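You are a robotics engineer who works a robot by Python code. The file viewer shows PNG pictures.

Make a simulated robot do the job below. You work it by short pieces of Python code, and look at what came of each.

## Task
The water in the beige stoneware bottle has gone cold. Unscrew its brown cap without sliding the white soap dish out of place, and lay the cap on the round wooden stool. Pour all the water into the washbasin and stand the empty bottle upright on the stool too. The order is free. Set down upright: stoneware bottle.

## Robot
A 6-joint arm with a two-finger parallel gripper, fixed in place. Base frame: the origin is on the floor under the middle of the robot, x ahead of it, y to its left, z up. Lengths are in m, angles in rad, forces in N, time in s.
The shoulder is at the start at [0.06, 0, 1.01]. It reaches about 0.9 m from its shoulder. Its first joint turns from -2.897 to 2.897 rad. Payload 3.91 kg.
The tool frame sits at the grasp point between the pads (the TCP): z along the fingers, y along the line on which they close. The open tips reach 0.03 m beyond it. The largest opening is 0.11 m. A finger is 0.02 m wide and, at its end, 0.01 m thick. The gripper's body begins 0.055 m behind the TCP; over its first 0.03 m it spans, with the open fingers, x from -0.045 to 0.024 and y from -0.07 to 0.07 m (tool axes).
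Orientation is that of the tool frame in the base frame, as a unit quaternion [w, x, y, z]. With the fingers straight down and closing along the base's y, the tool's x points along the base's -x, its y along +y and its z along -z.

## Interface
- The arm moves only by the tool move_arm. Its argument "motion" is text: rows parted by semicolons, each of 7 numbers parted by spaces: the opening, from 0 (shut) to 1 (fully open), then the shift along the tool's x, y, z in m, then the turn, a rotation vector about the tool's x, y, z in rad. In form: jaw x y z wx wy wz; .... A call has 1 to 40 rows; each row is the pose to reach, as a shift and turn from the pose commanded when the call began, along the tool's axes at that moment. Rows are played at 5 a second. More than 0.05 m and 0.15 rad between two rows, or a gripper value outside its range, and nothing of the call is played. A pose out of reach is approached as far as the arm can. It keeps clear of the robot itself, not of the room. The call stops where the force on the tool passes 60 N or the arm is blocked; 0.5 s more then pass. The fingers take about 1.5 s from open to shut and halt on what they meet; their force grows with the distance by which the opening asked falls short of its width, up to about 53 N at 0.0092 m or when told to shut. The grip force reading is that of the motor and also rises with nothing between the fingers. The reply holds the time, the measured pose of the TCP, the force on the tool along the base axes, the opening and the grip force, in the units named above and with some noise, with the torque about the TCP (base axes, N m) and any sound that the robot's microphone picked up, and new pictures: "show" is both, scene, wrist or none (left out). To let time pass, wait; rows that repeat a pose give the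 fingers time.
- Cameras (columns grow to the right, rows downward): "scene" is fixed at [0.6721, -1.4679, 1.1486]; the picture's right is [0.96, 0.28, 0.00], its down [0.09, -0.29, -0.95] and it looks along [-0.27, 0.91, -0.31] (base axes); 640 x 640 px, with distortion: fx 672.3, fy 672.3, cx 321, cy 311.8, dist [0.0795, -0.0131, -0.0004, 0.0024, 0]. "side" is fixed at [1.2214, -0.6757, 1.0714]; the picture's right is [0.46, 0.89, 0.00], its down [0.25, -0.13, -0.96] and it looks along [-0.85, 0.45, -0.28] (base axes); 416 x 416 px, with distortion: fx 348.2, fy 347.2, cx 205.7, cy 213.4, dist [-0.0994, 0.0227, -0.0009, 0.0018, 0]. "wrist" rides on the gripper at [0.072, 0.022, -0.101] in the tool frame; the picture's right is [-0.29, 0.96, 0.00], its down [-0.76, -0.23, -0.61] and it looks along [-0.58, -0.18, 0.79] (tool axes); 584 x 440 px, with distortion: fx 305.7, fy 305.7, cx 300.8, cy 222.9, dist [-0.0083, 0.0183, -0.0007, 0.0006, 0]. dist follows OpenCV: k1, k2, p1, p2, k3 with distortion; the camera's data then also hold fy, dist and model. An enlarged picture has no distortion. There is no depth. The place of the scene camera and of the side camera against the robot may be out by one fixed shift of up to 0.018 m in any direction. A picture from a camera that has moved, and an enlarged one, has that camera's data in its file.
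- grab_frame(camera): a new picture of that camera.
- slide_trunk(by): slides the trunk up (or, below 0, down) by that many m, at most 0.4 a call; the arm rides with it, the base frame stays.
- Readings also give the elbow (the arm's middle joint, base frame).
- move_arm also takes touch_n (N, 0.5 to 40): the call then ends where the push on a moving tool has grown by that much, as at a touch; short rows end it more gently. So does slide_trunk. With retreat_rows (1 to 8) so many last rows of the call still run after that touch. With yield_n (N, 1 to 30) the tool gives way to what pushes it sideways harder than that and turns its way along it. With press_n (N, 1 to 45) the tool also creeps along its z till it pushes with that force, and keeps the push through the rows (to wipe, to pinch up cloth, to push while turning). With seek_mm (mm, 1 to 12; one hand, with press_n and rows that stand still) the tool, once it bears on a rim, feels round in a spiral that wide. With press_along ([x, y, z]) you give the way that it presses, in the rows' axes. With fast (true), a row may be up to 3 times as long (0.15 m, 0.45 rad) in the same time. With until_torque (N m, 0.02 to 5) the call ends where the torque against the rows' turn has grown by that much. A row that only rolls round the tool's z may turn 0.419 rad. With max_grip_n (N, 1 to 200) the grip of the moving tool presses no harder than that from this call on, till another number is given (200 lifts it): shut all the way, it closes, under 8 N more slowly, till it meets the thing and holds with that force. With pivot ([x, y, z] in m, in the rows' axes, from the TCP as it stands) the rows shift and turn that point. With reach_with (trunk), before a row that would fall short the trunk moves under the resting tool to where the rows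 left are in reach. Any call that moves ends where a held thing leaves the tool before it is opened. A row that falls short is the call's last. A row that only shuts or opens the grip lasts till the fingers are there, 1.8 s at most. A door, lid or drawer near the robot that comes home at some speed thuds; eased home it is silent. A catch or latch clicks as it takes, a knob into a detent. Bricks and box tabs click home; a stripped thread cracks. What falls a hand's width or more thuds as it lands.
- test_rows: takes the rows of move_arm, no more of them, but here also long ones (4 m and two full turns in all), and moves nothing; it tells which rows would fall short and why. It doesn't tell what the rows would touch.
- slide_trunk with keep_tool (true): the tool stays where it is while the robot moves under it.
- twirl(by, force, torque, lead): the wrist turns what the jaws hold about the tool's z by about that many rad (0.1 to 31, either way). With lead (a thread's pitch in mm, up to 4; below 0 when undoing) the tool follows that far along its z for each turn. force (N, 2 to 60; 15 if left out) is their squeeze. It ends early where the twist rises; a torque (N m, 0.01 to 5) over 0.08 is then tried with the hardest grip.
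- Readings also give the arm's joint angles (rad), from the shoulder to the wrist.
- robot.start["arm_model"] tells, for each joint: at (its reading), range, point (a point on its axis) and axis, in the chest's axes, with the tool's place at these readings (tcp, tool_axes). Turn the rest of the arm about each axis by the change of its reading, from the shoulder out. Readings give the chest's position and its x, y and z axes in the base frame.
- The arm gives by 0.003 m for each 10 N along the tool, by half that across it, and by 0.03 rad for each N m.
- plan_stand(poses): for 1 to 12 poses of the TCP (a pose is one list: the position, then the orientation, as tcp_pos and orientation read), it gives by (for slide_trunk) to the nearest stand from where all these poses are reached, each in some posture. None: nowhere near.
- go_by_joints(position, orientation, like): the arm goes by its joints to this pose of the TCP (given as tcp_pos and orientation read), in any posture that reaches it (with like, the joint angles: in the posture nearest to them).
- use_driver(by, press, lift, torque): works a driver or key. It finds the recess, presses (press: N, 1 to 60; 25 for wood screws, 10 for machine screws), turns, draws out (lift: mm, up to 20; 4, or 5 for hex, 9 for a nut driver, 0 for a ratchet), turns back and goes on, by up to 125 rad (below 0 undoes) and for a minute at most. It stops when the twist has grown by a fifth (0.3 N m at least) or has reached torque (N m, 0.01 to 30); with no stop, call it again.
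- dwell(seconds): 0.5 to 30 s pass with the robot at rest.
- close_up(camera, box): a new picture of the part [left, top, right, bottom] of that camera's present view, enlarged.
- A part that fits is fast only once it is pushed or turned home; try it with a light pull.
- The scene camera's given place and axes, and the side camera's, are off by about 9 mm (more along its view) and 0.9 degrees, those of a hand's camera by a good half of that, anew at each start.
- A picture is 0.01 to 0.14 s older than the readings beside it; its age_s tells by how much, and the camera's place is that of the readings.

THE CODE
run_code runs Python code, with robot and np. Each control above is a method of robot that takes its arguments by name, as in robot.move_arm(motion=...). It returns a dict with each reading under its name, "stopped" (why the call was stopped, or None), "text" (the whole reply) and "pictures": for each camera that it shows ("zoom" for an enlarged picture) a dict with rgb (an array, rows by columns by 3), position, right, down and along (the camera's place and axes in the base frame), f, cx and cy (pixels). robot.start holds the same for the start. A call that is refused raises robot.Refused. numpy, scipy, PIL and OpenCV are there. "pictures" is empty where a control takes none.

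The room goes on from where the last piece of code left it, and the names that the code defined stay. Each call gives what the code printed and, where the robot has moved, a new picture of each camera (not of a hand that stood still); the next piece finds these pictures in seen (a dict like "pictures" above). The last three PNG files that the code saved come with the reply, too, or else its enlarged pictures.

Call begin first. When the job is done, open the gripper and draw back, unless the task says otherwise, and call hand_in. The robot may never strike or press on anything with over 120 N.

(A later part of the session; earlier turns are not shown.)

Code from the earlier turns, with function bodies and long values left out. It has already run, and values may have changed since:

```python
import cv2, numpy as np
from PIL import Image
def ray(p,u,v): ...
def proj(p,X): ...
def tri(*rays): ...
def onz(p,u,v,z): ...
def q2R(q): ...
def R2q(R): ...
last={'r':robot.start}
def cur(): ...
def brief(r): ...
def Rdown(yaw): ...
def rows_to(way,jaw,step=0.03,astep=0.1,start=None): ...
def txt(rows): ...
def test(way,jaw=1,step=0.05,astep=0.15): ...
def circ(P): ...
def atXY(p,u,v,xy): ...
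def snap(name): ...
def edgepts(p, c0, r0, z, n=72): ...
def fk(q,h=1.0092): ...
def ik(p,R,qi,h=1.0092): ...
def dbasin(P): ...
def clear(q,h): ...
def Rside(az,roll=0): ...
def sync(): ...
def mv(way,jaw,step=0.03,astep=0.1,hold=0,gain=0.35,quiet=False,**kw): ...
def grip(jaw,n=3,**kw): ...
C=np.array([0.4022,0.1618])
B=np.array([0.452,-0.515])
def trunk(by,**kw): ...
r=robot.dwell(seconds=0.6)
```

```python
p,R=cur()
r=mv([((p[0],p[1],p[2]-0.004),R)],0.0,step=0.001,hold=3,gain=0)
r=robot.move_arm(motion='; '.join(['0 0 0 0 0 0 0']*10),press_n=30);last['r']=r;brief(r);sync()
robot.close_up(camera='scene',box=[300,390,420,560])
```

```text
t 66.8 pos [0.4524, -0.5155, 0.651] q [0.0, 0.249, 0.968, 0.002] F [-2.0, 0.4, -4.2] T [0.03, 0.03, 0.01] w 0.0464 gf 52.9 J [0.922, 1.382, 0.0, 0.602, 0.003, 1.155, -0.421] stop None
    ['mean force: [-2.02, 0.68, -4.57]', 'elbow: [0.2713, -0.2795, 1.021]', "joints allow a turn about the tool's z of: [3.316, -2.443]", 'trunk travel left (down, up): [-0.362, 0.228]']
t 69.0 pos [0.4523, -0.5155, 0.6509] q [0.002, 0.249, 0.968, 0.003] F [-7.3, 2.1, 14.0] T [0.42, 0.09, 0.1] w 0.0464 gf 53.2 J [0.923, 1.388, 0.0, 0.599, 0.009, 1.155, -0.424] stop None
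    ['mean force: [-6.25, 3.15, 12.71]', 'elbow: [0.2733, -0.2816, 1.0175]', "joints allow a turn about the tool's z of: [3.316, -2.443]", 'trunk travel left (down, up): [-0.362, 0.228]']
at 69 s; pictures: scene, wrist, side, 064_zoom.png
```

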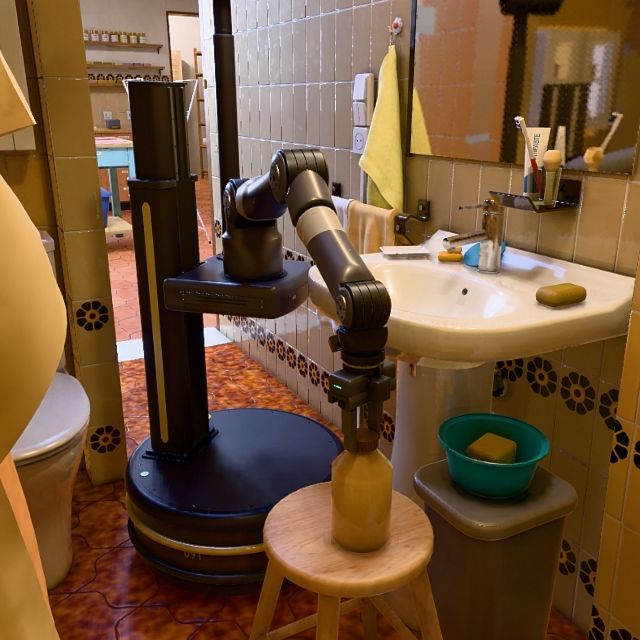

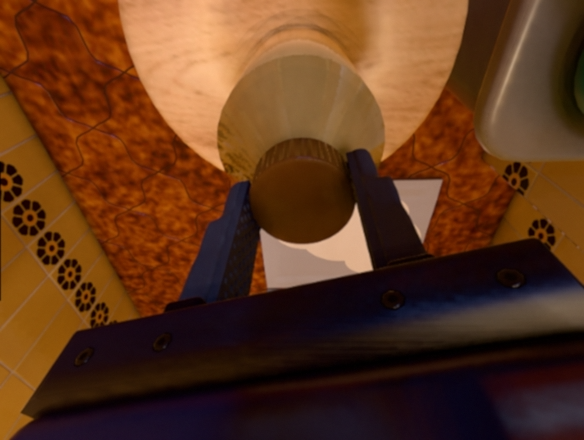

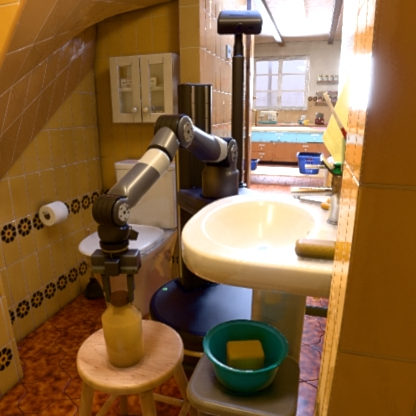

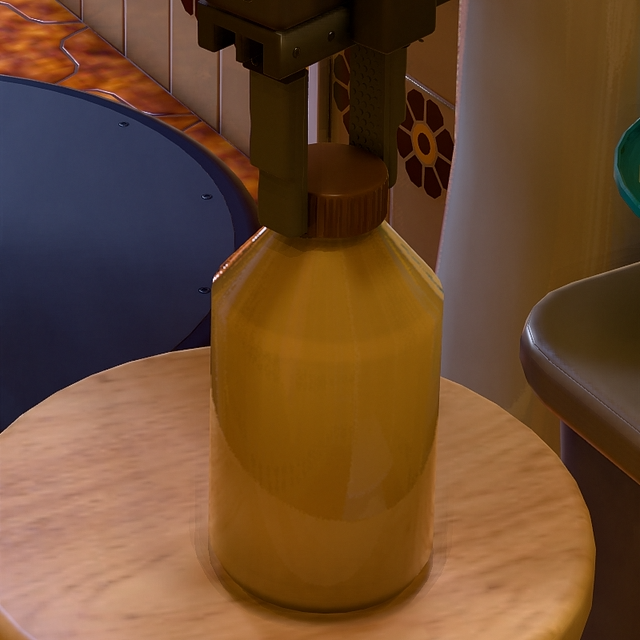

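```python
def parse_mean(r):
    if 'mean force' in r: return np.array(r['mean force'])
    return np.array(r['ft_force'])
def rel(dp=(0,0,0),dw=(0,0,0),n=1,hold=3,jaw=0.0,**kw):
    p,R=cur();d=R.T@np.array(dp,float);w=R.T@np.array(dw,float)
    rows=[[jaw,*(d*i/n),*(w*i/n)] for i in range(1,n+1)];rows+=[rows[-1]]*hold
    r=robot.move_arm(motion=txt(rows),**kw);last['r']=r;return r
def yaw_of(r):
    R=q2R(r['orientation']);return np.arctan2(-R[1,0],-R[0,0])
def line(r): print('yaw %.3f'%yaw_of(r),r['tcp_pos'],'F',parse_mean(r),'T',r['torque'],'w',r['grip_width'],r['stopped'],[l for l in r['text'].split('\n') if 'sound' in l or 'hear' in l])
for i in range(3):
    F=parse_mean(last['r'])
    r=rel(dp=(F[0]*0.00016,F[1]*0.00016,0),hold=5,press_n=42);line(r)
for i in range(6):
    r=rel(dw=(0,0,0.025),n=1,hold=2,press_n=42);line(r)
```

```text
yaw -0.501 [0.4504, -0.5166, 0.6491] F [-9.05  5.07 26.05] T [0.56, -0.03, 0.07] w 0.0464 None []
yaw -0.501 [0.45, -0.5171, 0.6496] F [-7.86  2.84 26.53] T [0.47, -0.13, 0.04] w 0.0464 None []
yaw -0.504 [0.45, -0.5171, 0.6495] F [-4.22  0.98 26.65] T [0.43, -0.09, -0.01] w 0.0464 None []
yaw -0.499 [0.45, -0.5171, 0.6495] F [-3.61  1.62 27.37] T [0.36, 0.05, -0.66] w 0.0464 None []
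yaw -0.479 [0.4507, -0.5168, 0.6494] F [-3.32  1.35 27.38] T [0.16, 0.01, -0.63] w 0.0464 None []
yaw -0.456 [0.451, -0.5171, 0.6494] F [-2.86  0.89 27.64] T [0.16, -0.02, -0.78] w 0.0458 None []
yaw -0.429 [0.4526, -0.5171, 0.6505] F [-2.4   0.18 27.2 ] T [0.18, -0.04, -0.75] w 0.0458 None []
yaw -0.409 [0.4527, -0.5169, 0.6505] F [ 0.06 -1.31 26.95] T [0.21, 0.04, -0.77] w 0.0458 None []
yaw -0.382 [0.4528, -0.5169, 0.6506] F [ 0.78 -1.74 26.51] T [0.22, 0.01, -0.8] w 0.0458 None []
at 78 s; pictures: scene, wrist, side
```

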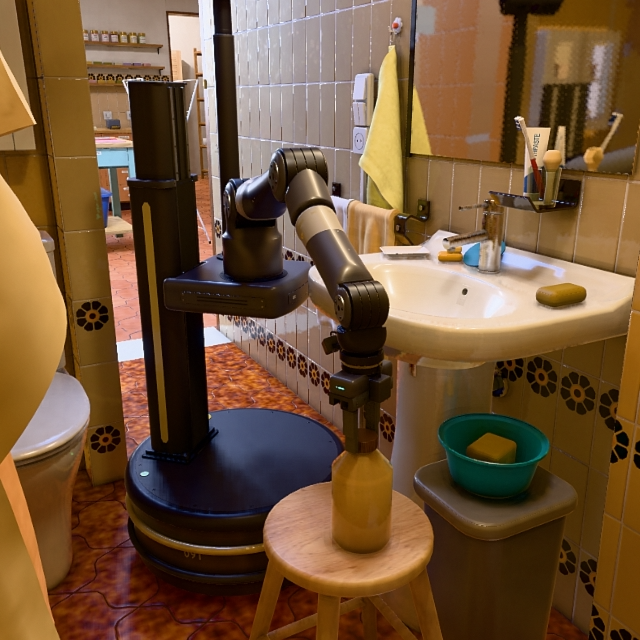

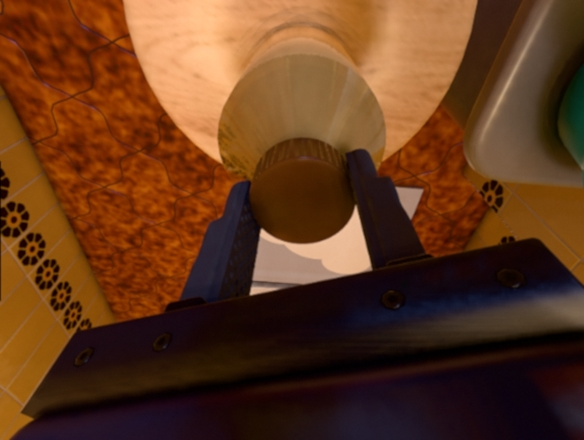

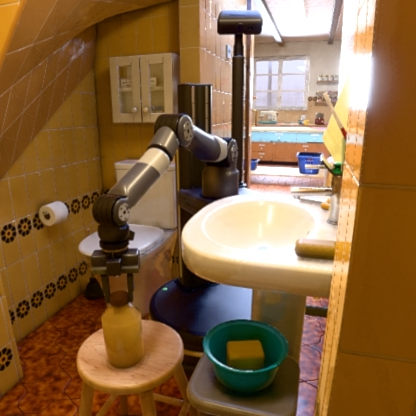

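```python
A0=robot.close_up(camera='scene',box=[320,420,400,500])['pictures']['zoom']
for i in range(4):
    r=rel(dw=(0,0,0.025),n=1,hold=2,press_n=45);line(r)
A1=robot.close_up(camera='scene',box=[320,420,400,500])['pictures']['zoom']
for i in range(4):
    r=rel(dw=(0,0,0.06),n=2,hold=2,press_n=45);line(r)
A2=robot.close_up(camera='scene',box=[320,420,400,500])['pictures']['zoom']
for i,A in enumerate((A0,A1,A2)):
    Image.fromarray((np.clip(A['rgb']/255.*1.7,0,1)**0.8*255).astype(np.uint8)).save(f'A{i}.png')
```

```text
yaw -0.352 [0.4528, -0.5169, 0.6506] F [-0.21  0.1  30.04] T [0.24, 0.05, -0.8] w 0.0458 None []
yaw -0.332 [0.4528, -0.5169, 0.6506] F [-0.99  0.26 29.55] T [0.2, 0.05, -0.78] w 0.0458 None []
yaw -0.303 [0.4528, -0.517, 0.6506] F [-0.53  0.22 30.91] T [0.23, 0.04, -0.82] w 0.0458 None []
yaw -0.285 [0.4528, -0.517, 0.6506] F [-0.5  -1.33 29.54] T [0.22, 0.06, -0.74] w 0.0458 None []
yaw -0.220 [0.4528, -0.5171, 0.6506] F [-0.4  -1.31 30.19] T [0.22, 0.01, -0.6] w 0.0458 None []
yaw -0.158 [0.4528, -0.5171, 0.6507] F [-0.48 -0.81 30.32] T [0.24, 0.01, -0.53] w 0.0458 None []
yaw -0.090 [0.4528, -0.5172, 0.6507] F [-1.19 -0.97 30.31] T [0.25, 0.03, -0.4] w 0.0458 None []
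yaw -0.026 [0.4528, -0.5173, 0.6508] F [-0.88 -1.53 29.82] T [0.29, 0.07, -0.29] w 0.0458 None []
at 85 s; pictures: scene, wrist, side, A0.png, A1.png, A2.png
```

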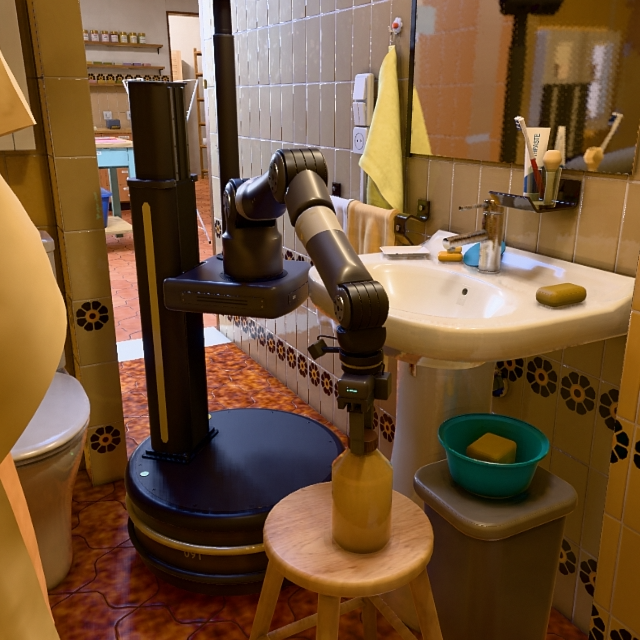

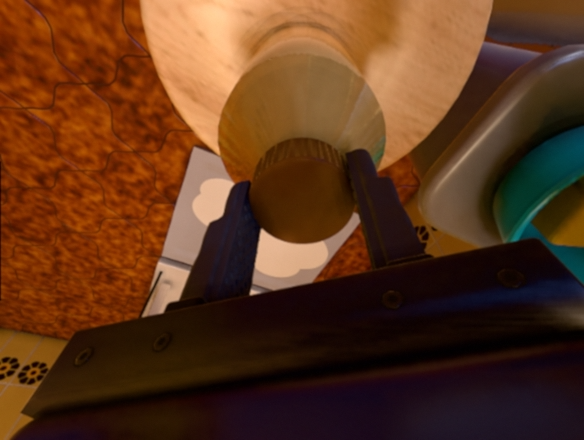

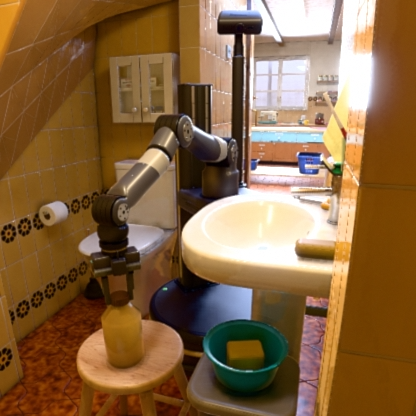

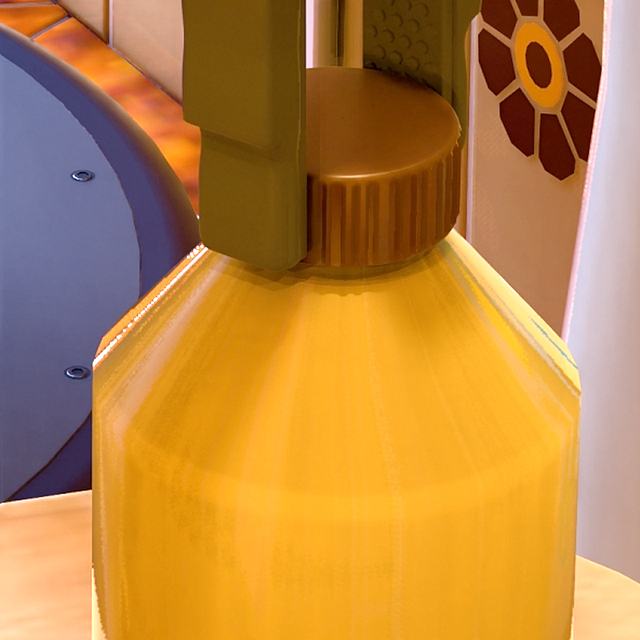

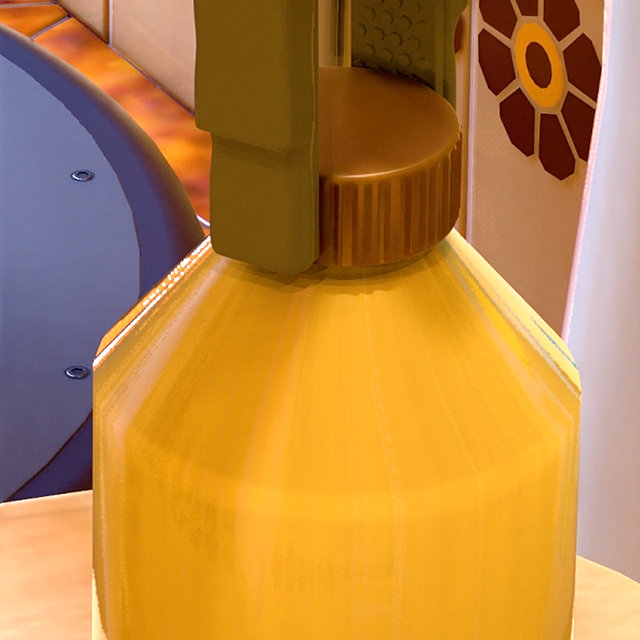

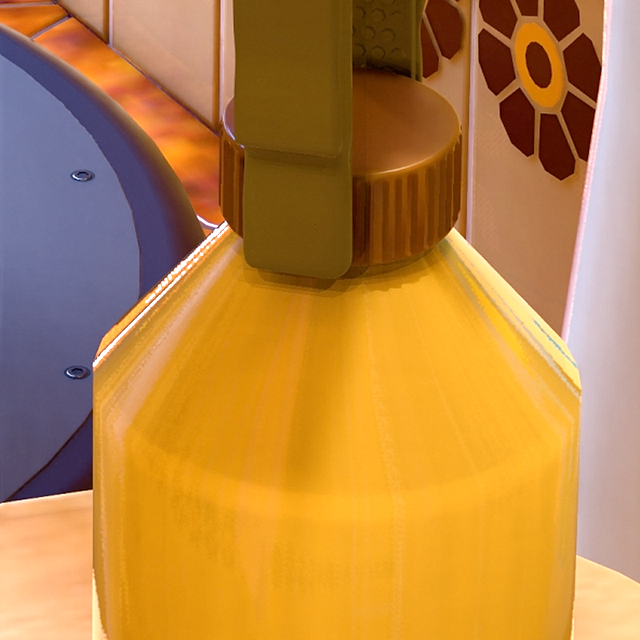

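```python
r=rel(dw=(0,0,0.3),n=5,hold=2,press_n=35);line(r)
r=rel(dw=(0,0,0.5),n=6,hold=2,press_n=22);line(r)
r=rel(dw=(0,0,0.55),n=6,hold=2,press_n=18);line(r)
r=rel(dw=(0,0,0.55),n=6,hold=2,press_n=16);line(r);brief(r)
A3=robot.close_up(camera='scene',box=[320,420,400,500])['pictures']['zoom']
```

```text
yaw 0.283 [0.4519, -0.5169, 0.6498] F [ 0.06 -3.01 20.16] T [0.17, -0.02, -0.1] w 0.0458 None []
yaw 0.782 [0.452, -0.5166, 0.6503] F [ 2.49 -5.22  6.71] T [0.0, -0.12, -0.07] w 0.0458 None []
yaw 1.333 [0.4526, -0.5166, 0.6508] F [ 2.99 -5.06  2.78] T [-0.24, -0.31, -0.04] w 0.0458 None []
yaw 1.883 [0.4512, -0.515, 0.6507] F [1.32 2.57 1.46] T [-0.16, -0.15, -0.01] w 0.0458 None []
t 92.4 pos [0.4512, -0.515, 0.6507] q [-0.006, 0.808, -0.588, -0.01] F [1.0, 2.1, 2.2] T [-0.16, -0.15, -0.01] w 0.0458 gf 50.4 J [0.922, 1.391, 0.0, 0.585, 0.007, 1.187, -2.806] stop None
    ['mean force: [1.32, 2.57, 1.46]', 'elbow: [0.2741, -0.2827, 1.0166]', "joints allow a turn about the tool's z of: [5.76, -0.175]", 'trunk travel left (down, up): [-0.362, 0.228]']
at 92 s; pictures: scene, wrist, side, 092_zoom.png
```

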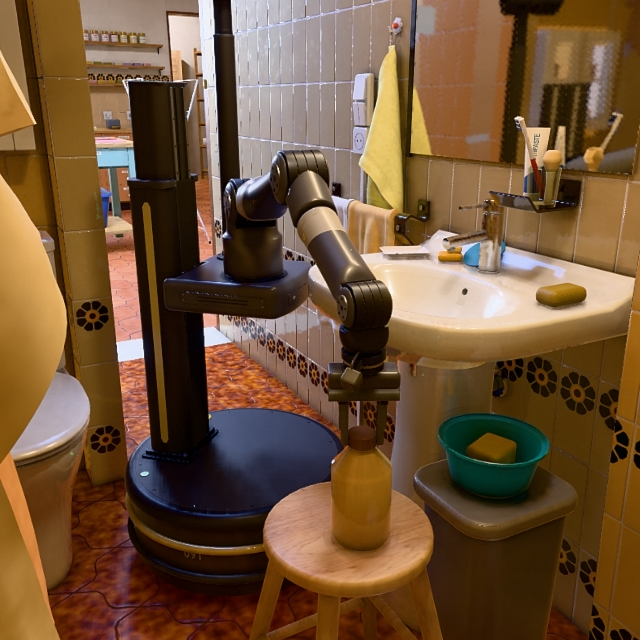

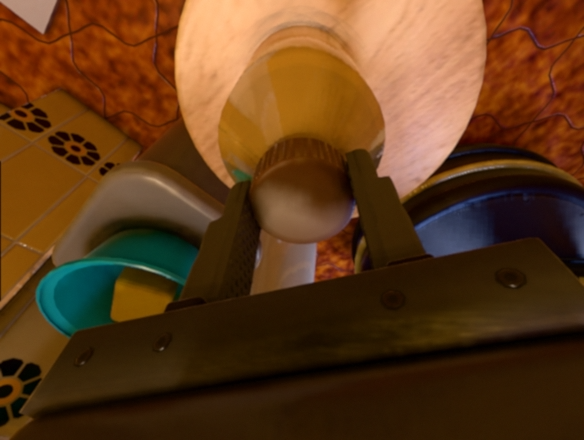

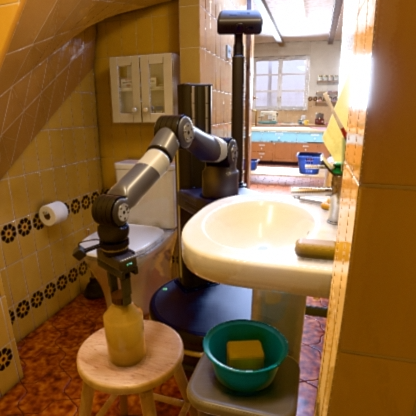

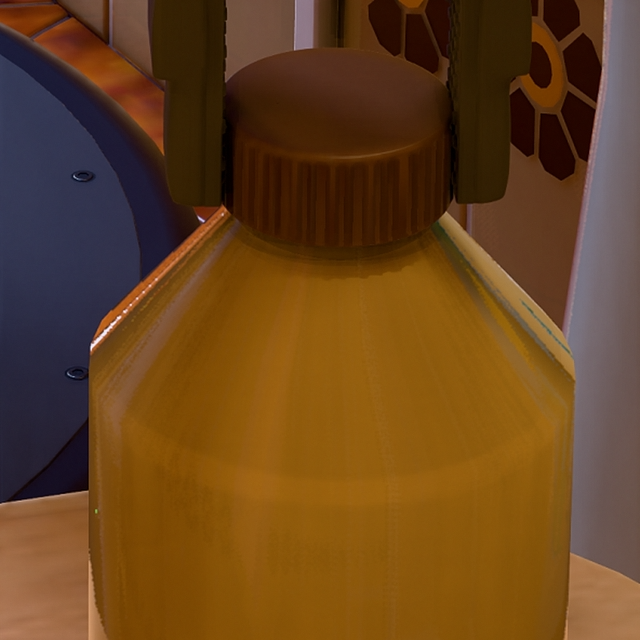

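```python
r=rel(hold=3,jaw=0.40);line(r)
r=rel(hold=3,jaw=0.44);line(r)
r=rel(hold=3,jaw=0.65);line(r)
sync()
mv([((0.452,-0.516,0.652),Rdown(1.88))],0.65,hold=2,gain=0)
pA=snap('c0')
mv([((0.452,-0.516,0.652),Rdown(-0.9))],0.65,astep=0.14,hold=2)
pB=snap('c1')
robot.close_up(camera='scene',box=[300,390,420,560])
```

```text
yaw 1.883 [0.4527, -0.5136, 0.652] F [ -0.01   0.13 -14.94] T [-0.04, 0.0, -0.03] w 0.0471 None []
yaw 1.879 [0.4525, -0.5137, 0.6523] F [-0.81 -0.19 -2.01] T [0.01, 0.05, 0.03] w 0.0487 None []
yaw 1.879 [0.4532, -0.5138, 0.6518] F [-0.17 -0.16  0.3 ] T [-0.01, 0.0, -0.02] w 0.0715 None []
t 98.2 pos [0.4493, -0.5164, 0.6431] q [0.002, 0.808, -0.588, 0.001] F [-0.8, 0.1, 0.2] T [-0.03, 0.01, 0.04] w 0.0715 gf 0.1 J [0.925, 1.389, 0.0, 0.613, -0.003, 1.136, -2.805] stop None
    ['mean force: [0.14, -0.14, 0.04]', 'elbow: [0.2731, -0.2813, 1.0151]', "joints allow a turn about the tool's z of: [5.76, -0.175]", 'trunk travel left (down, up): [-0.361, 0.229]']
t 103.2 pos [0.4493, -0.5159, 0.6434] q [-0.003, 0.431, 0.902, -0.001] F [0.3, -0.3, 0.2] T [-0.02, 0.0, 0.01] w 0.0715 gf 0.0 J [0.923, 1.391, 0.0, 0.607, -0.007, 1.145, -0.03] stop None
    ['mean force: [0.19, -0.21, -0.34]', 'elbow: [0.2737, -0.2842, 1.0168]', "joints allow a turn about the tool's z of: [2.967, -2.967]", 'trunk travel left (down, up): [-0.361, 0.229]']
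at 104 s; pictures: scene, wrist, side, c0.png, c1.png
```

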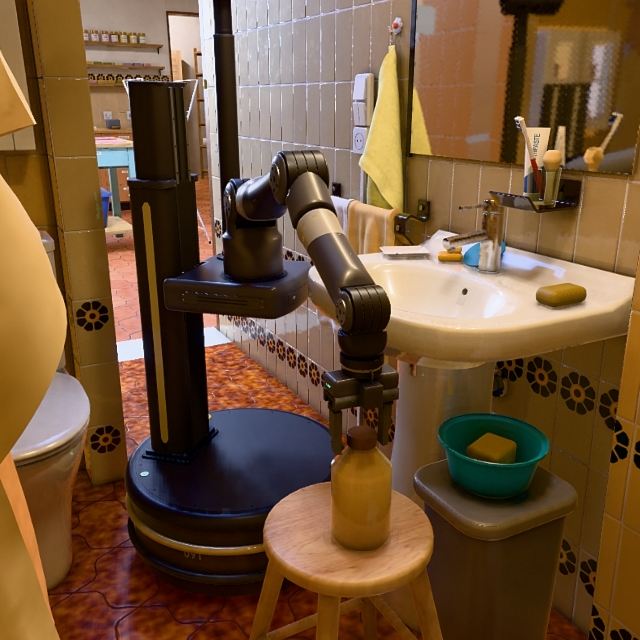

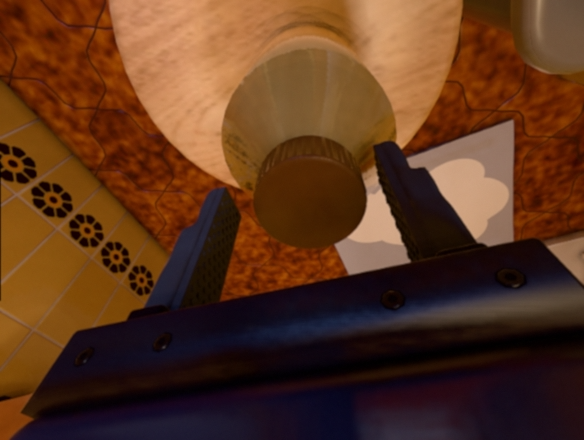

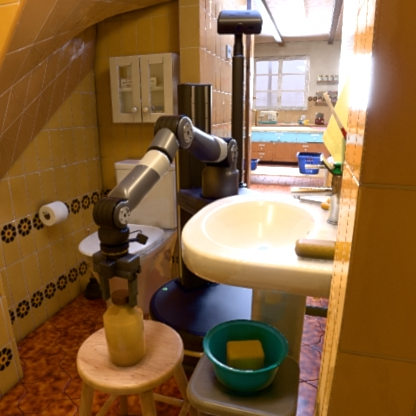

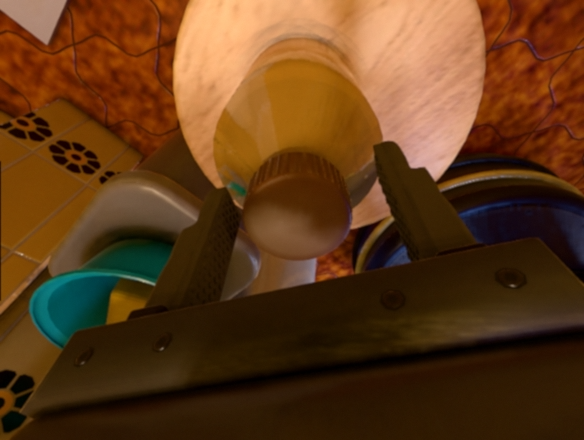

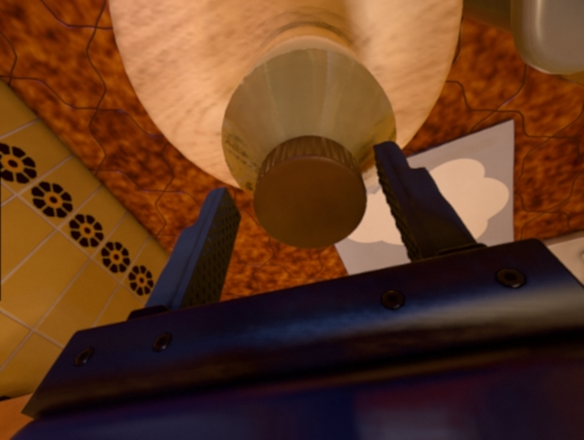

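```python
print(tri(ray(pA,297,214),ray(pB,310,200)))
for z in (0.637,0.639,0.641):
    print(z,circ([onz(pA,u,v,z) for u,v in [(243,215),(351,213),(297,260),(255,242),(338,243)]]),circ([onz(pB,u,v,z) for u,v in [(253,203),(366,198),(310,248),(268,232),(352,230)]]))
print(pA['tcp'],pB['tcp'])
mv([((0.452,-0.514,0.68),Rdown(-0.9))],0.65,step=0.01,hold=3,gain=1)
pC=snap('c2')
zc2=robot.close_up(camera='wrist',box=[200,20,410,230])['pictures']['zoom']
Image.fromarray((np.clip(zc2['rgb']/255.*1.6,0,1)**0.8*255).astype(np.uint8)).save('c2z.png')
```

```text
(array([ 0.4505, -0.5126,  0.6325]), [0.0002367559647990316, 0.00023675596479898282])
0.637 (array([ 0.4502, -0.5123]), np.float64(0.023459093184419105), np.float64(0.00033928677872539315)) (array([ 0.4503, -0.5127]), np.float64(0.023604126109953567), np.float64(0.00024266821077208251))
0.639 (array([ 0.4502, -0.5138]), np.float64(0.02302264493913729), np.float64(0.0003329744665630454)) (array([ 0.4498, -0.5115]), np.float64(0.02316375062282585), np.float64(0.00023814081878006002))
0.641 (array([ 0.4502, -0.5153]), np.float64(0.022586196693828522), np.float64(0.00032666215440077913)) (array([ 0.4492, -0.5102]), np.float64(0.022723375135701603), np.float64(0.0002336134267880769))
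[ 0.4493 -0.5165  0.6433] [ 0.4493 -0.5159  0.6433]
t 105.2 pos [0.4505, -0.5135, 0.6742] q [-0.001, 0.432, 0.902, -0.001] F [-0.2, -0.5, 0.7] T [-0.04, -0.02, 0.02] w 0.0715 gf 0.1 J [0.922, 1.332, 0.0, 0.635, -0.003, 1.175, -0.026] stop None
    ['mean force: [0.05, -0.08, -0.23]', 'elbow: [0.2711, -0.274, 1.035]', "joints allow a turn about the tool's z of: [2.967, -2.967]", 'trunk travel left (down, up): [-0.361, 0.229]']
at 106 s; pictures: scene, wrist, side, c2.png, c2z.png
```

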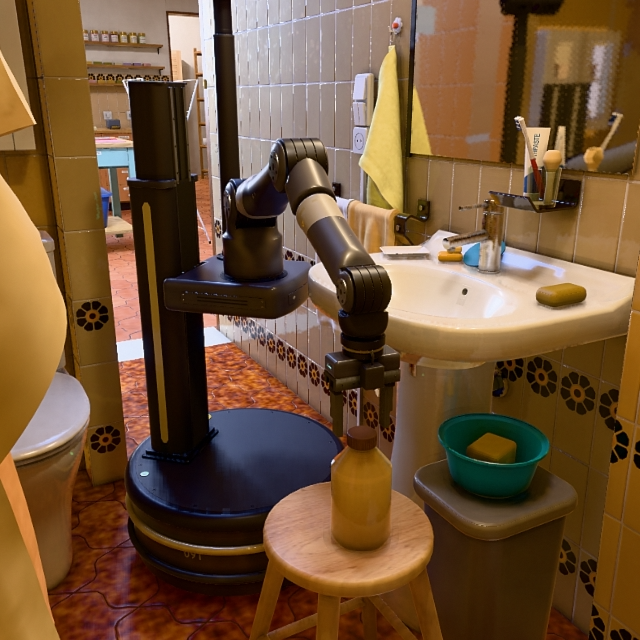

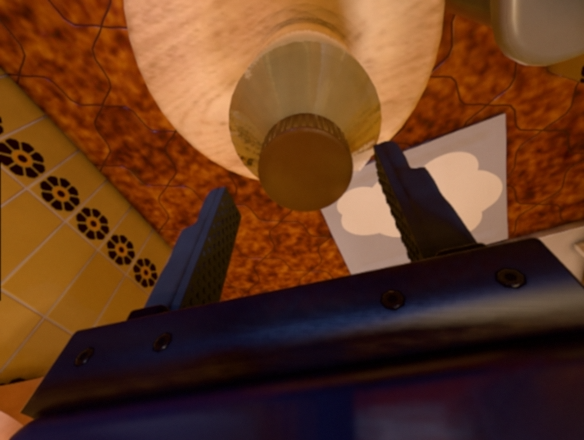

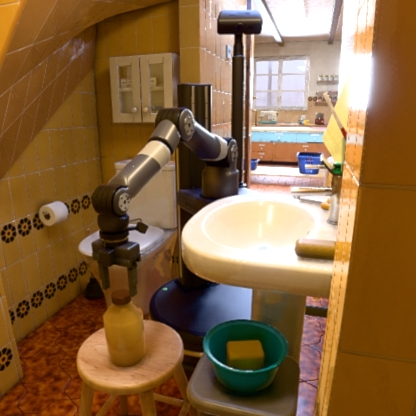

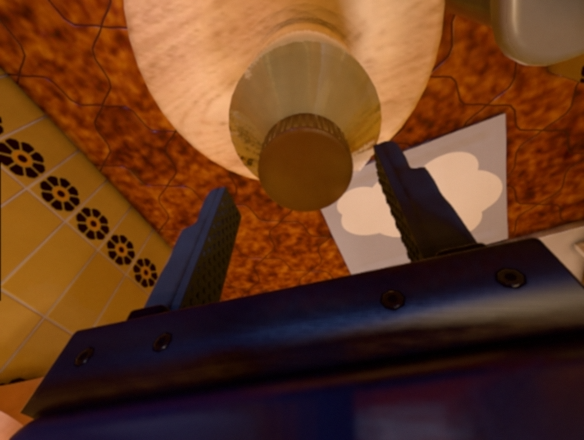

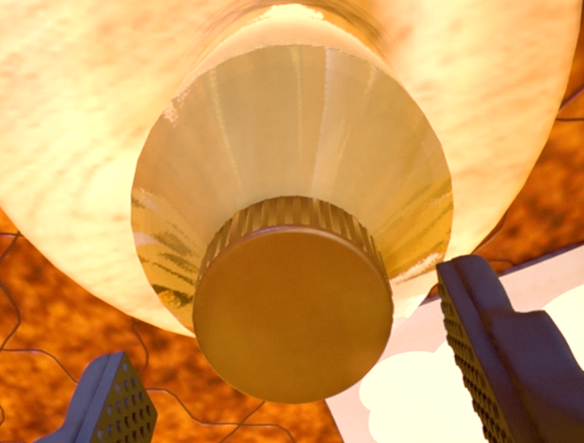

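```python
B=np.array([0.4503,-0.5125])
mv([((B[0],B[1],0.651),Rdown(-0.9))],0.56,step=0.008,hold=3,gain=0.7)
mv([((B[0],B[1],0.651),Rdown(-0.9))],0.52,step=0.008,hold=3,gain=0.5)
r=grip(0.0,n=6,max_grip_n=18)
```

```text
t 107.1 pos [0.4502, -0.5116, 0.6509] q [-0.002, 0.436, 0.9, -0.001] F [0.0, 0.7, -0.1] T [-0.03, 0.02, 0.0] w 0.0616 gf 0.0 J [0.918, 1.374, 0.0, 0.625, -0.003, 1.145, -0.014] stop None
    ['mean force: [0.16, -0.3, 0.07]', 'elbow: [0.2702, -0.2818, 1.0217]', "joints allow a turn about the tool's z of: [2.967, -2.967]", 'trunk travel left (down, up): [-0.361, 0.229]']
t 108.0 pos [0.4497, -0.5144, 0.6515] q [0.004, 0.436, 0.9, -0.001] F [0.0, 0.7, 0.5] T [0.02, -0.02, 0.0] w 0.0573 gf 0.0 J [0.922, 1.365, 0.0, 0.641, 0.002, 1.127, -0.019] stop None
    ['mean force: [-0.15, -0.42, -0.24]', 'elbow: [0.2721, -0.2783, 1.023]', "joints allow a turn about the tool's z of: [2.967, -2.967]", 'trunk travel left (down, up): [-0.361, 0.229]']
t 110.4 pos [0.4503, -0.5139, 0.6519] q [0.002, 0.437, 0.9, 0.0] F [2.3, 0.5, -0.1] T [-0.06, -0.01, 0.01] w 0.0471 gf 15.0 J [0.92, 1.367, 0.0, 0.634, 0.002, 1.134, -0.017] stop None
    ['mean force: [2.03, 0.16, -0.01]', 'elbow: [0.2705, -0.2801, 1.024]', "joints allow a turn about the tool's z of: [2.967, -2.967]", 'trunk travel left (down, up): [-0.361, 0.229]']
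at 110 s; pictures: scene, wrist, side
```

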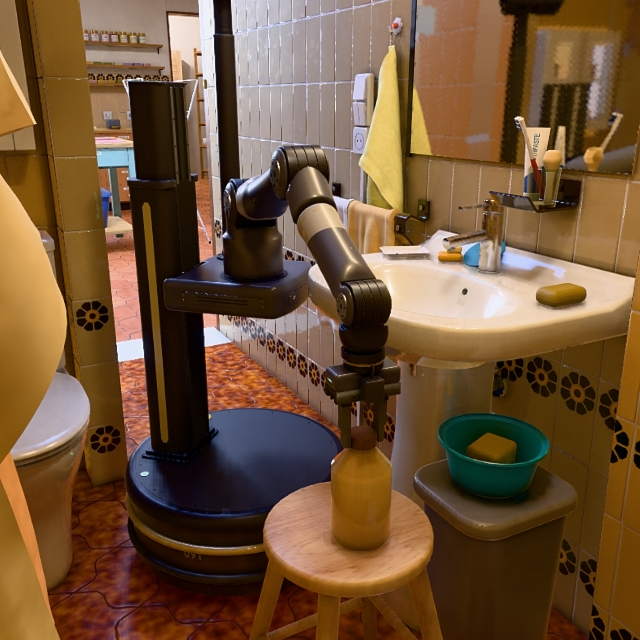

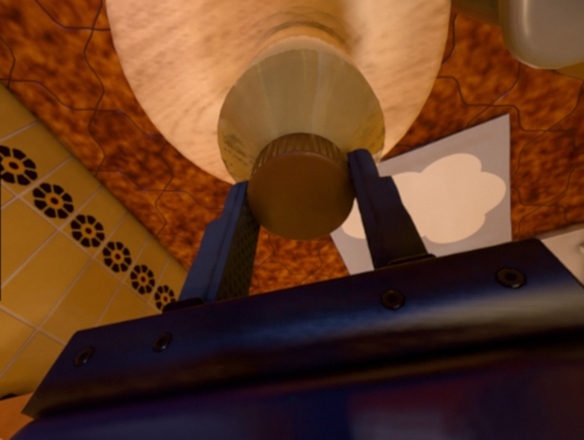

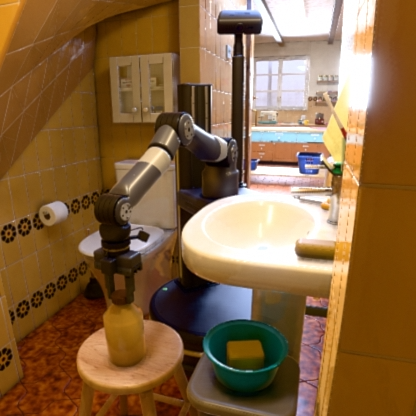

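```python
for i in range(6):
    F=parse_mean(last['r'])
    dz=0.00025+np.clip((F[2]+2.0)*0.0002,-0.0005,0.0008)
    r=rel(dp=(F[0]*0.00015,F[1]*0.00015,dz),dw=(0,0,0.46),n=5,hold=3);line(r)
brief(r)
A4=robot.close_up(camera='scene',box=[320,410,400,490])['pictures']['zoom']
```

```text
yaw -0.444 [0.4503, -0.5139, 0.6523] F [2.08 2.95 0.16] T [-0.09, 0.0, 0.0] w 0.0471 None []
yaw 0.016 [0.4498, -0.5118, 0.6518] F [ 0.7   2.34 -1.58] T [-0.1, -0.05, -0.04] w 0.0471 None []
yaw 0.476 [0.4494, -0.5138, 0.6525] F [-1.52  2.6  -0.24] T [0.0, -0.01, -0.03] w 0.0471 None []
yaw 0.935 [0.4493, -0.5137, 0.6528] F [-1.96  0.35 -3.17] T [-0.16, -0.1, 0.0] w 0.0471 None []
yaw 1.399 [0.4495, -0.514, 0.6533] F [-2.96 -0.61 -1.41] T [-0.01, 0.01, -0.02] w 0.0471 None []
yaw 1.856 [0.4495, -0.5139, 0.6534] F [-3.46 -1.54 -0.97] T [-0.02, 0.09, -0.01] w 0.0471 None []
t 120.6 pos [0.4495, -0.5139, 0.6534] q [0.0, 0.8, -0.599, -0.002] F [-3.9, -0.5, -0.8] T [-0.02, 0.09, -0.01] w 0.0471 gf 16.1 J [0.923, 1.367, 0.0, 0.627, -0.002, 1.152, -2.779] stop None
    ['mean force: [-3.46, -1.54, -0.97]', 'elbow: [0.2698, -0.2799, 1.0245]', "joints allow a turn about the tool's z of: [5.76, -0.175]", 'trunk travel left (down, up): [-0.361, 0.229]']
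at 121 s; pictures: scene, wrist, side, 120_zoom.png
```

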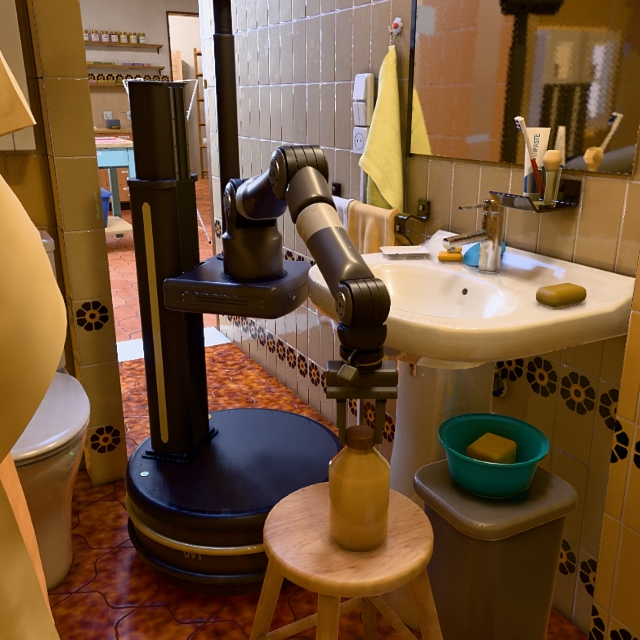

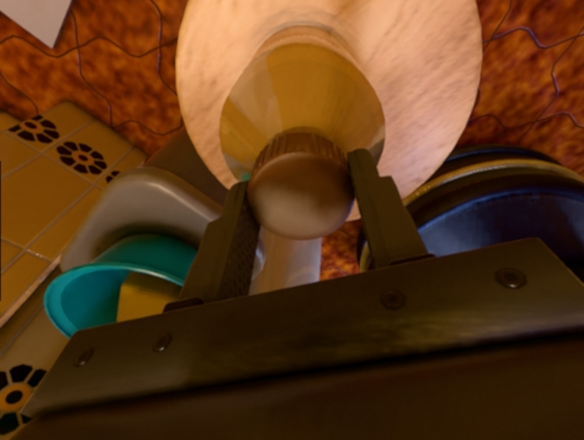

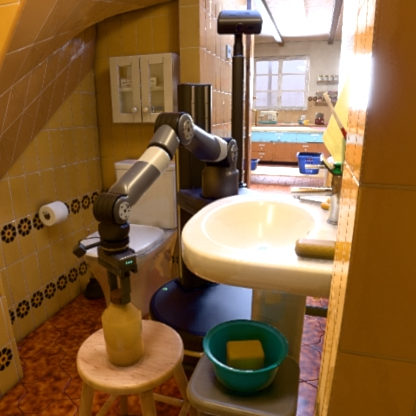

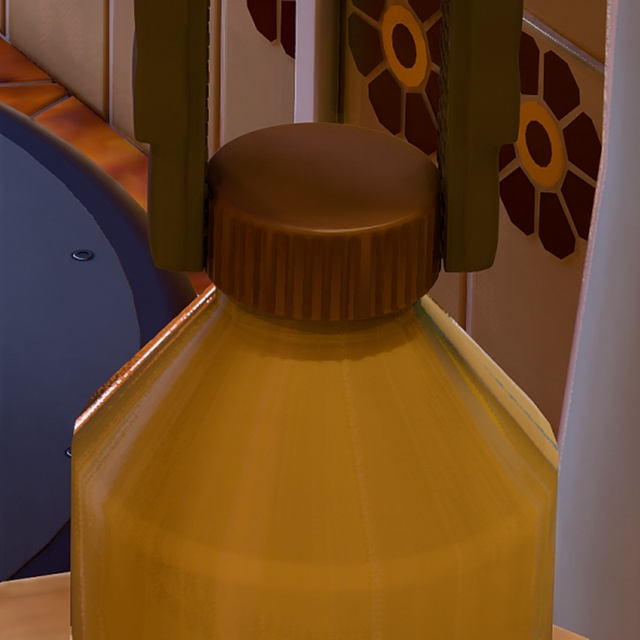

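```python
for i in range(4):
    F=parse_mean(last['r'])
    r=rel(dp=(F[0]*0.00015,F[1]*0.00015,0.0009),n=1,hold=3);line(r)
    if parse_mean(r)[2]<-5.5: break
```

```text
yaw 1.856 [0.4494, -0.5137, 0.655] F [-3.28 -1.29 -0.86] T [-0.05, 0.07, -0.05] w 0.0471 None []
yaw 1.855 [0.4491, -0.5144, 0.6555] F [-2.43 -1.31 -0.83] T [0.0, 0.05, 0.0] w 0.0471 None []
yaw 1.855 [0.4483, -0.5138, 0.6559] F [-1.35 -1.21 -0.71] T [-0.07, -0.01, 0.01] w 0.0471 None []
yaw 1.855 [0.4481, -0.5137, 0.6569] F [-1.4  -1.33 -0.55] T [-0.01, 0.04, 0.01] w 0.0471 None []
at 124 s; pictures: scene, wrist, side
```

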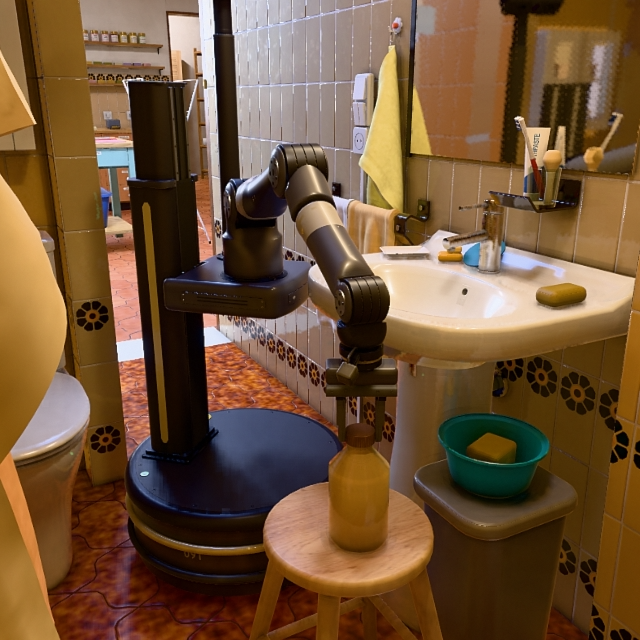

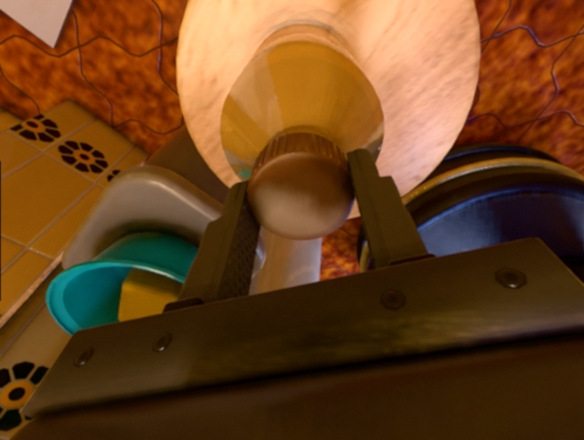

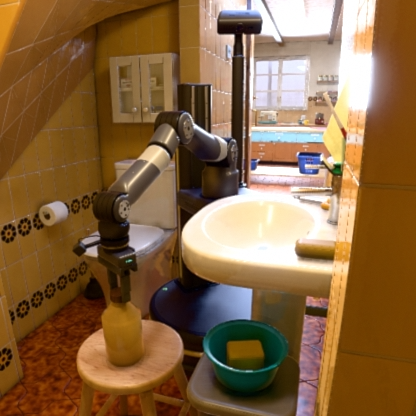

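```python
r=rel(dp=(-0.0004,-0.0004,0.004),n=4,hold=3,touch_n=4);line(r)
r=rel(dp=(0,0,0.016),n=10,hold=3,touch_n=4);line(r)
if not r['stopped']:
    r=rel(dp=(0,0,0.03),n=6,hold=3,touch_n=4);line(r)
sync()
A5=robot.close_up(camera='scene',box=[300,380,420,560])['pictures']['zoom']
```

```text
yaw 1.855 [0.4484, -0.5155, 0.6604] F [ 0.   -0.05 -0.12] T [0.0, 0.0, 0.01] w 0.0471 None []
yaw 1.855 [0.4483, -0.5127, 0.6765] F [ 0.09 -0.02 -0.04] T [-0.02, 0.01, -0.02] w 0.0471 None []
yaw 1.855 [0.4463, -0.5138, 0.7077] F [0.24 0.13 0.18] T [-0.02, 0.0, 0.0] w 0.0471 None []
at 131 s; pictures: scene, wrist, side, 130_zoom.png
```

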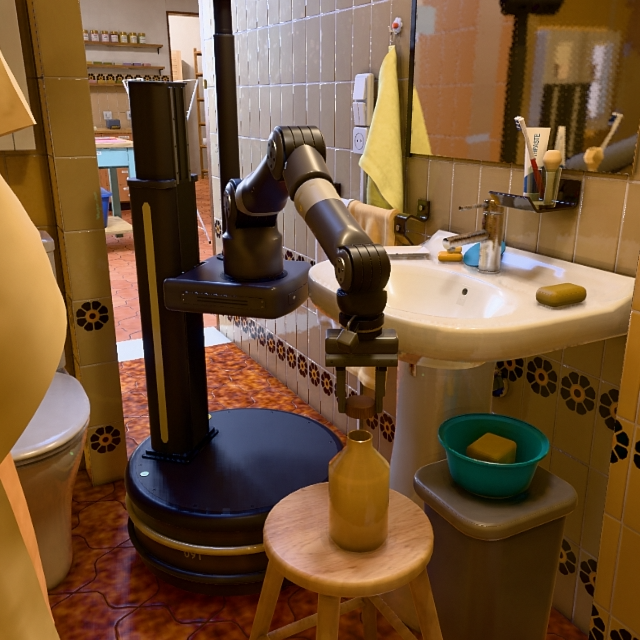

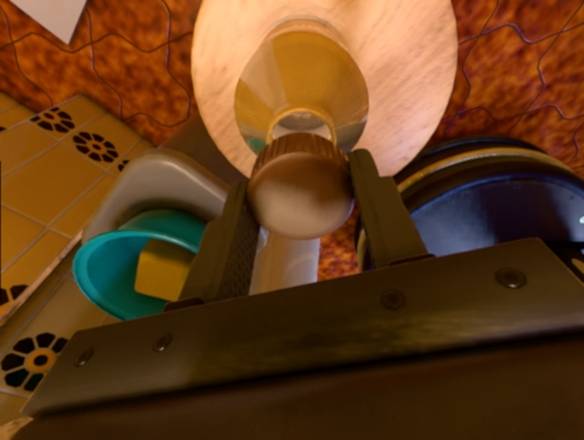

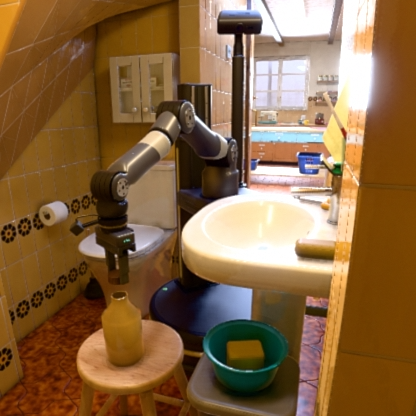

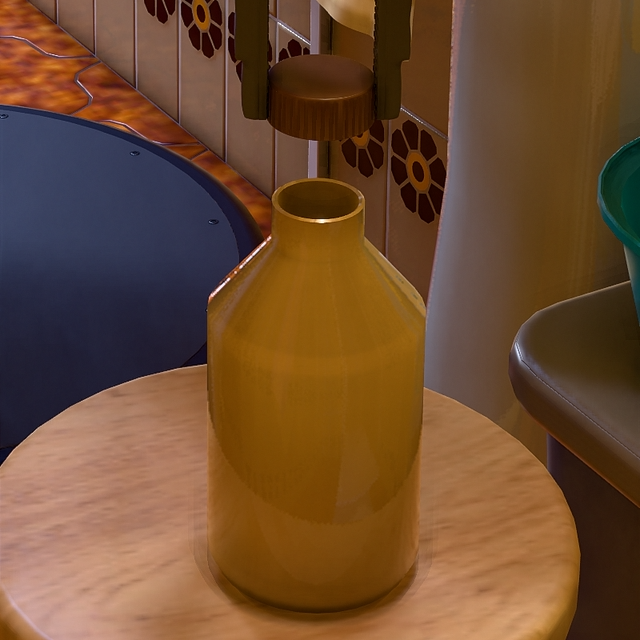

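```python
CP=np.array([0.333,-0.512])
mv([((0.39,-0.513,0.71),Rdown(1.0)),((CP[0],CP[1],0.70),Rdown(0.0))],0.0,step=0.02,astep=0.13,hold=1)
mv([((CP[0],CP[1],0.58),Rdown(0.0))],0.0,step=0.015,hold=2)
mv([((CP[0],CP[1],0.52),Rdown(0.0))],0.0,step=0.005,hold=2,touch_n=4)
robot.close_up(camera='scene',box=[220,380,440,600])
```

```text
t 134.0 pos [0.3344, -0.5135, 0.6992] q [0.001, 0.0, 1.0, 0.001] F [0.1, 0.5, -0.4] T [-0.02, -0.02, 0.0] w 0.0471 gf 15.6 J [1.079, 1.114, 0.0, 1.021, 0.002, 1.007, -1.082] stop None
    ['elbow: [0.2044, -0.2742, 1.1079]', "joints allow a turn about the tool's z of: [4.014, -1.92]", 'trunk travel left (down, up): [-0.361, 0.229]']
t 136.1 pos [0.3335, -0.5126, 0.5794] q [0.0, -0.002, 1.0, 0.002] F [-0.6, -0.3, 0.3] T [-0.01, -0.04, 0.0] w 0.0471 gf 16.0 J [1.08, 1.351, 0.0, 0.946, 0.002, 0.845, -1.087] stop None
    ['mean force: [0.23, -0.53, -0.75]', 'elbow: [0.2239, -0.31, 1.0289]', "joints allow a turn about the tool's z of: [4.014, -1.92]", 'trunk travel left (down, up): [-0.361, 0.229]']
t 139.1 pos [0.3339, -0.5121, 0.5212] q [0.0, -0.002, 1.0, 0.002] F [0.3, -1.0, 0.0] T [0.03, 0.03, 0.0] w 0.0471 gf 15.9 J [1.08, 1.487, 0.0, 0.852, 0.002, 0.801, -1.086] stop None
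    ['mean force: [0.04, -0.35, -0.34]', 'elbow: [0.2309, -0.3197, 0.9801]', "joints allow a turn about the tool's z of: [4.014, -1.92]", 'trunk travel left (down, up): [-0.361, 0.229]']
at 139 s; pictures: scene, wrist, side, 135_zoom.png
```

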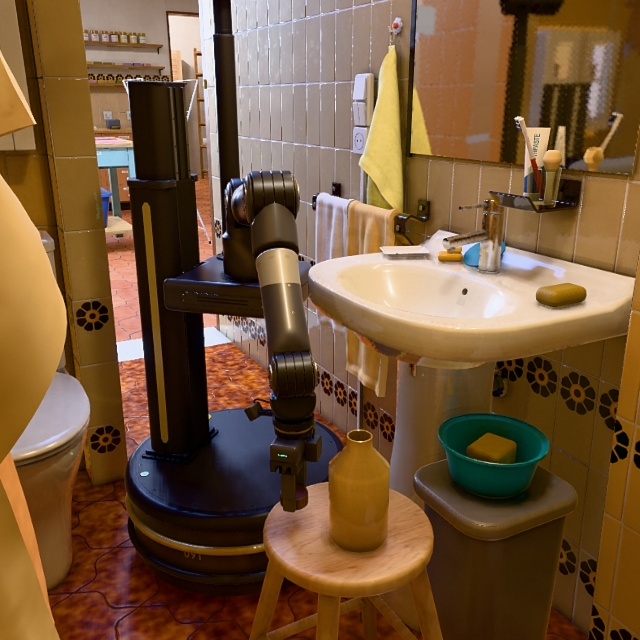

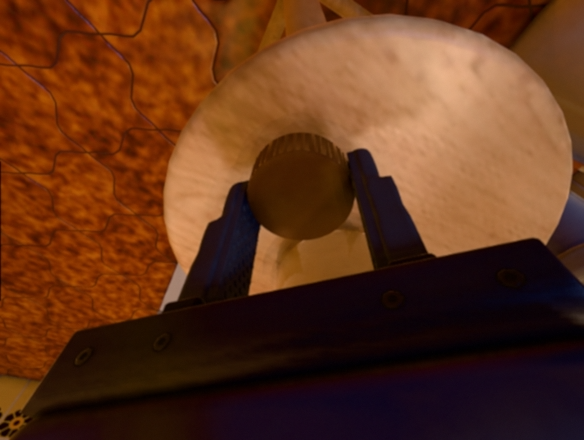

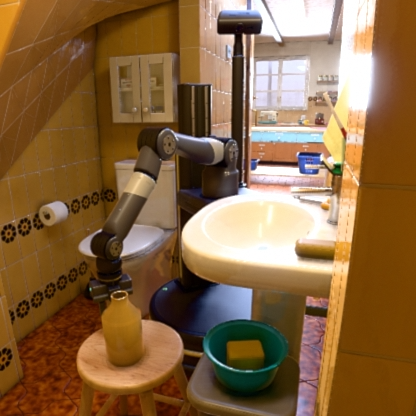

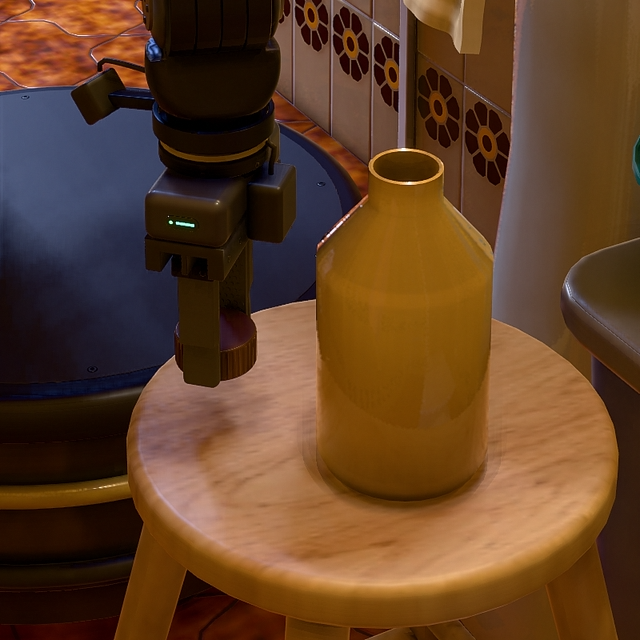

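```python
mv([((CP[0],CP[1],0.492),Rdown(0.0))],0.0,step=0.004,touch_n=3)
r=mv([((CP[0],CP[1],0.462),Rdown(0.0))],0.0,step=0.001,touch_n=3)
robot.close_up(camera='scene',box=[240,470,360,590])
```

```text
t 141.0 pos [0.3332, -0.5117, 0.4908] q [0.0, -0.002, 1.0, 0.002] F [-0.5, 0.3, 0.1] T [-0.03, 0.01, 0.0] w 0.0471 gf 15.4 J [1.08, 1.559, 0.0, 0.796, 0.002, 0.785, -1.087] stop None
    ['elbow: [0.2307, -0.3188, 0.9565]', "joints allow a turn about the tool's z of: [4.014, -1.92]", 'trunk travel left (down, up): [-0.361, 0.229]']
t 143.9 pos [0.333, -0.5127, 0.4819] q [0.0, -0.002, 1.0, 0.001] F [0.4, 0.1, 1.2] T [-0.04, 0.03, -0.01] w 0.0471 gf 16.3 J [1.08, 1.583, 0.0, 0.775, 0.002, 0.78, -1.086] stop stopped in row 12: the force on the tool changed by as much as was asked; the commanded pose now lies on the row's line, as far along as the tool got
    ['elbow: [0.2301, -0.3231, 0.9479]', "joints allow a turn about the tool's z of: [4.014, -1.92]", 'trunk travel left (down, up): [-0.362, 0.228]', "stopped in row 12: the force on the tool changed by as much as was asked; the commanded pose now lies on the row's line, as far along as the tool got"]
at 144 s; pictures: scene, wrist, side, 139_zoom.png
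```

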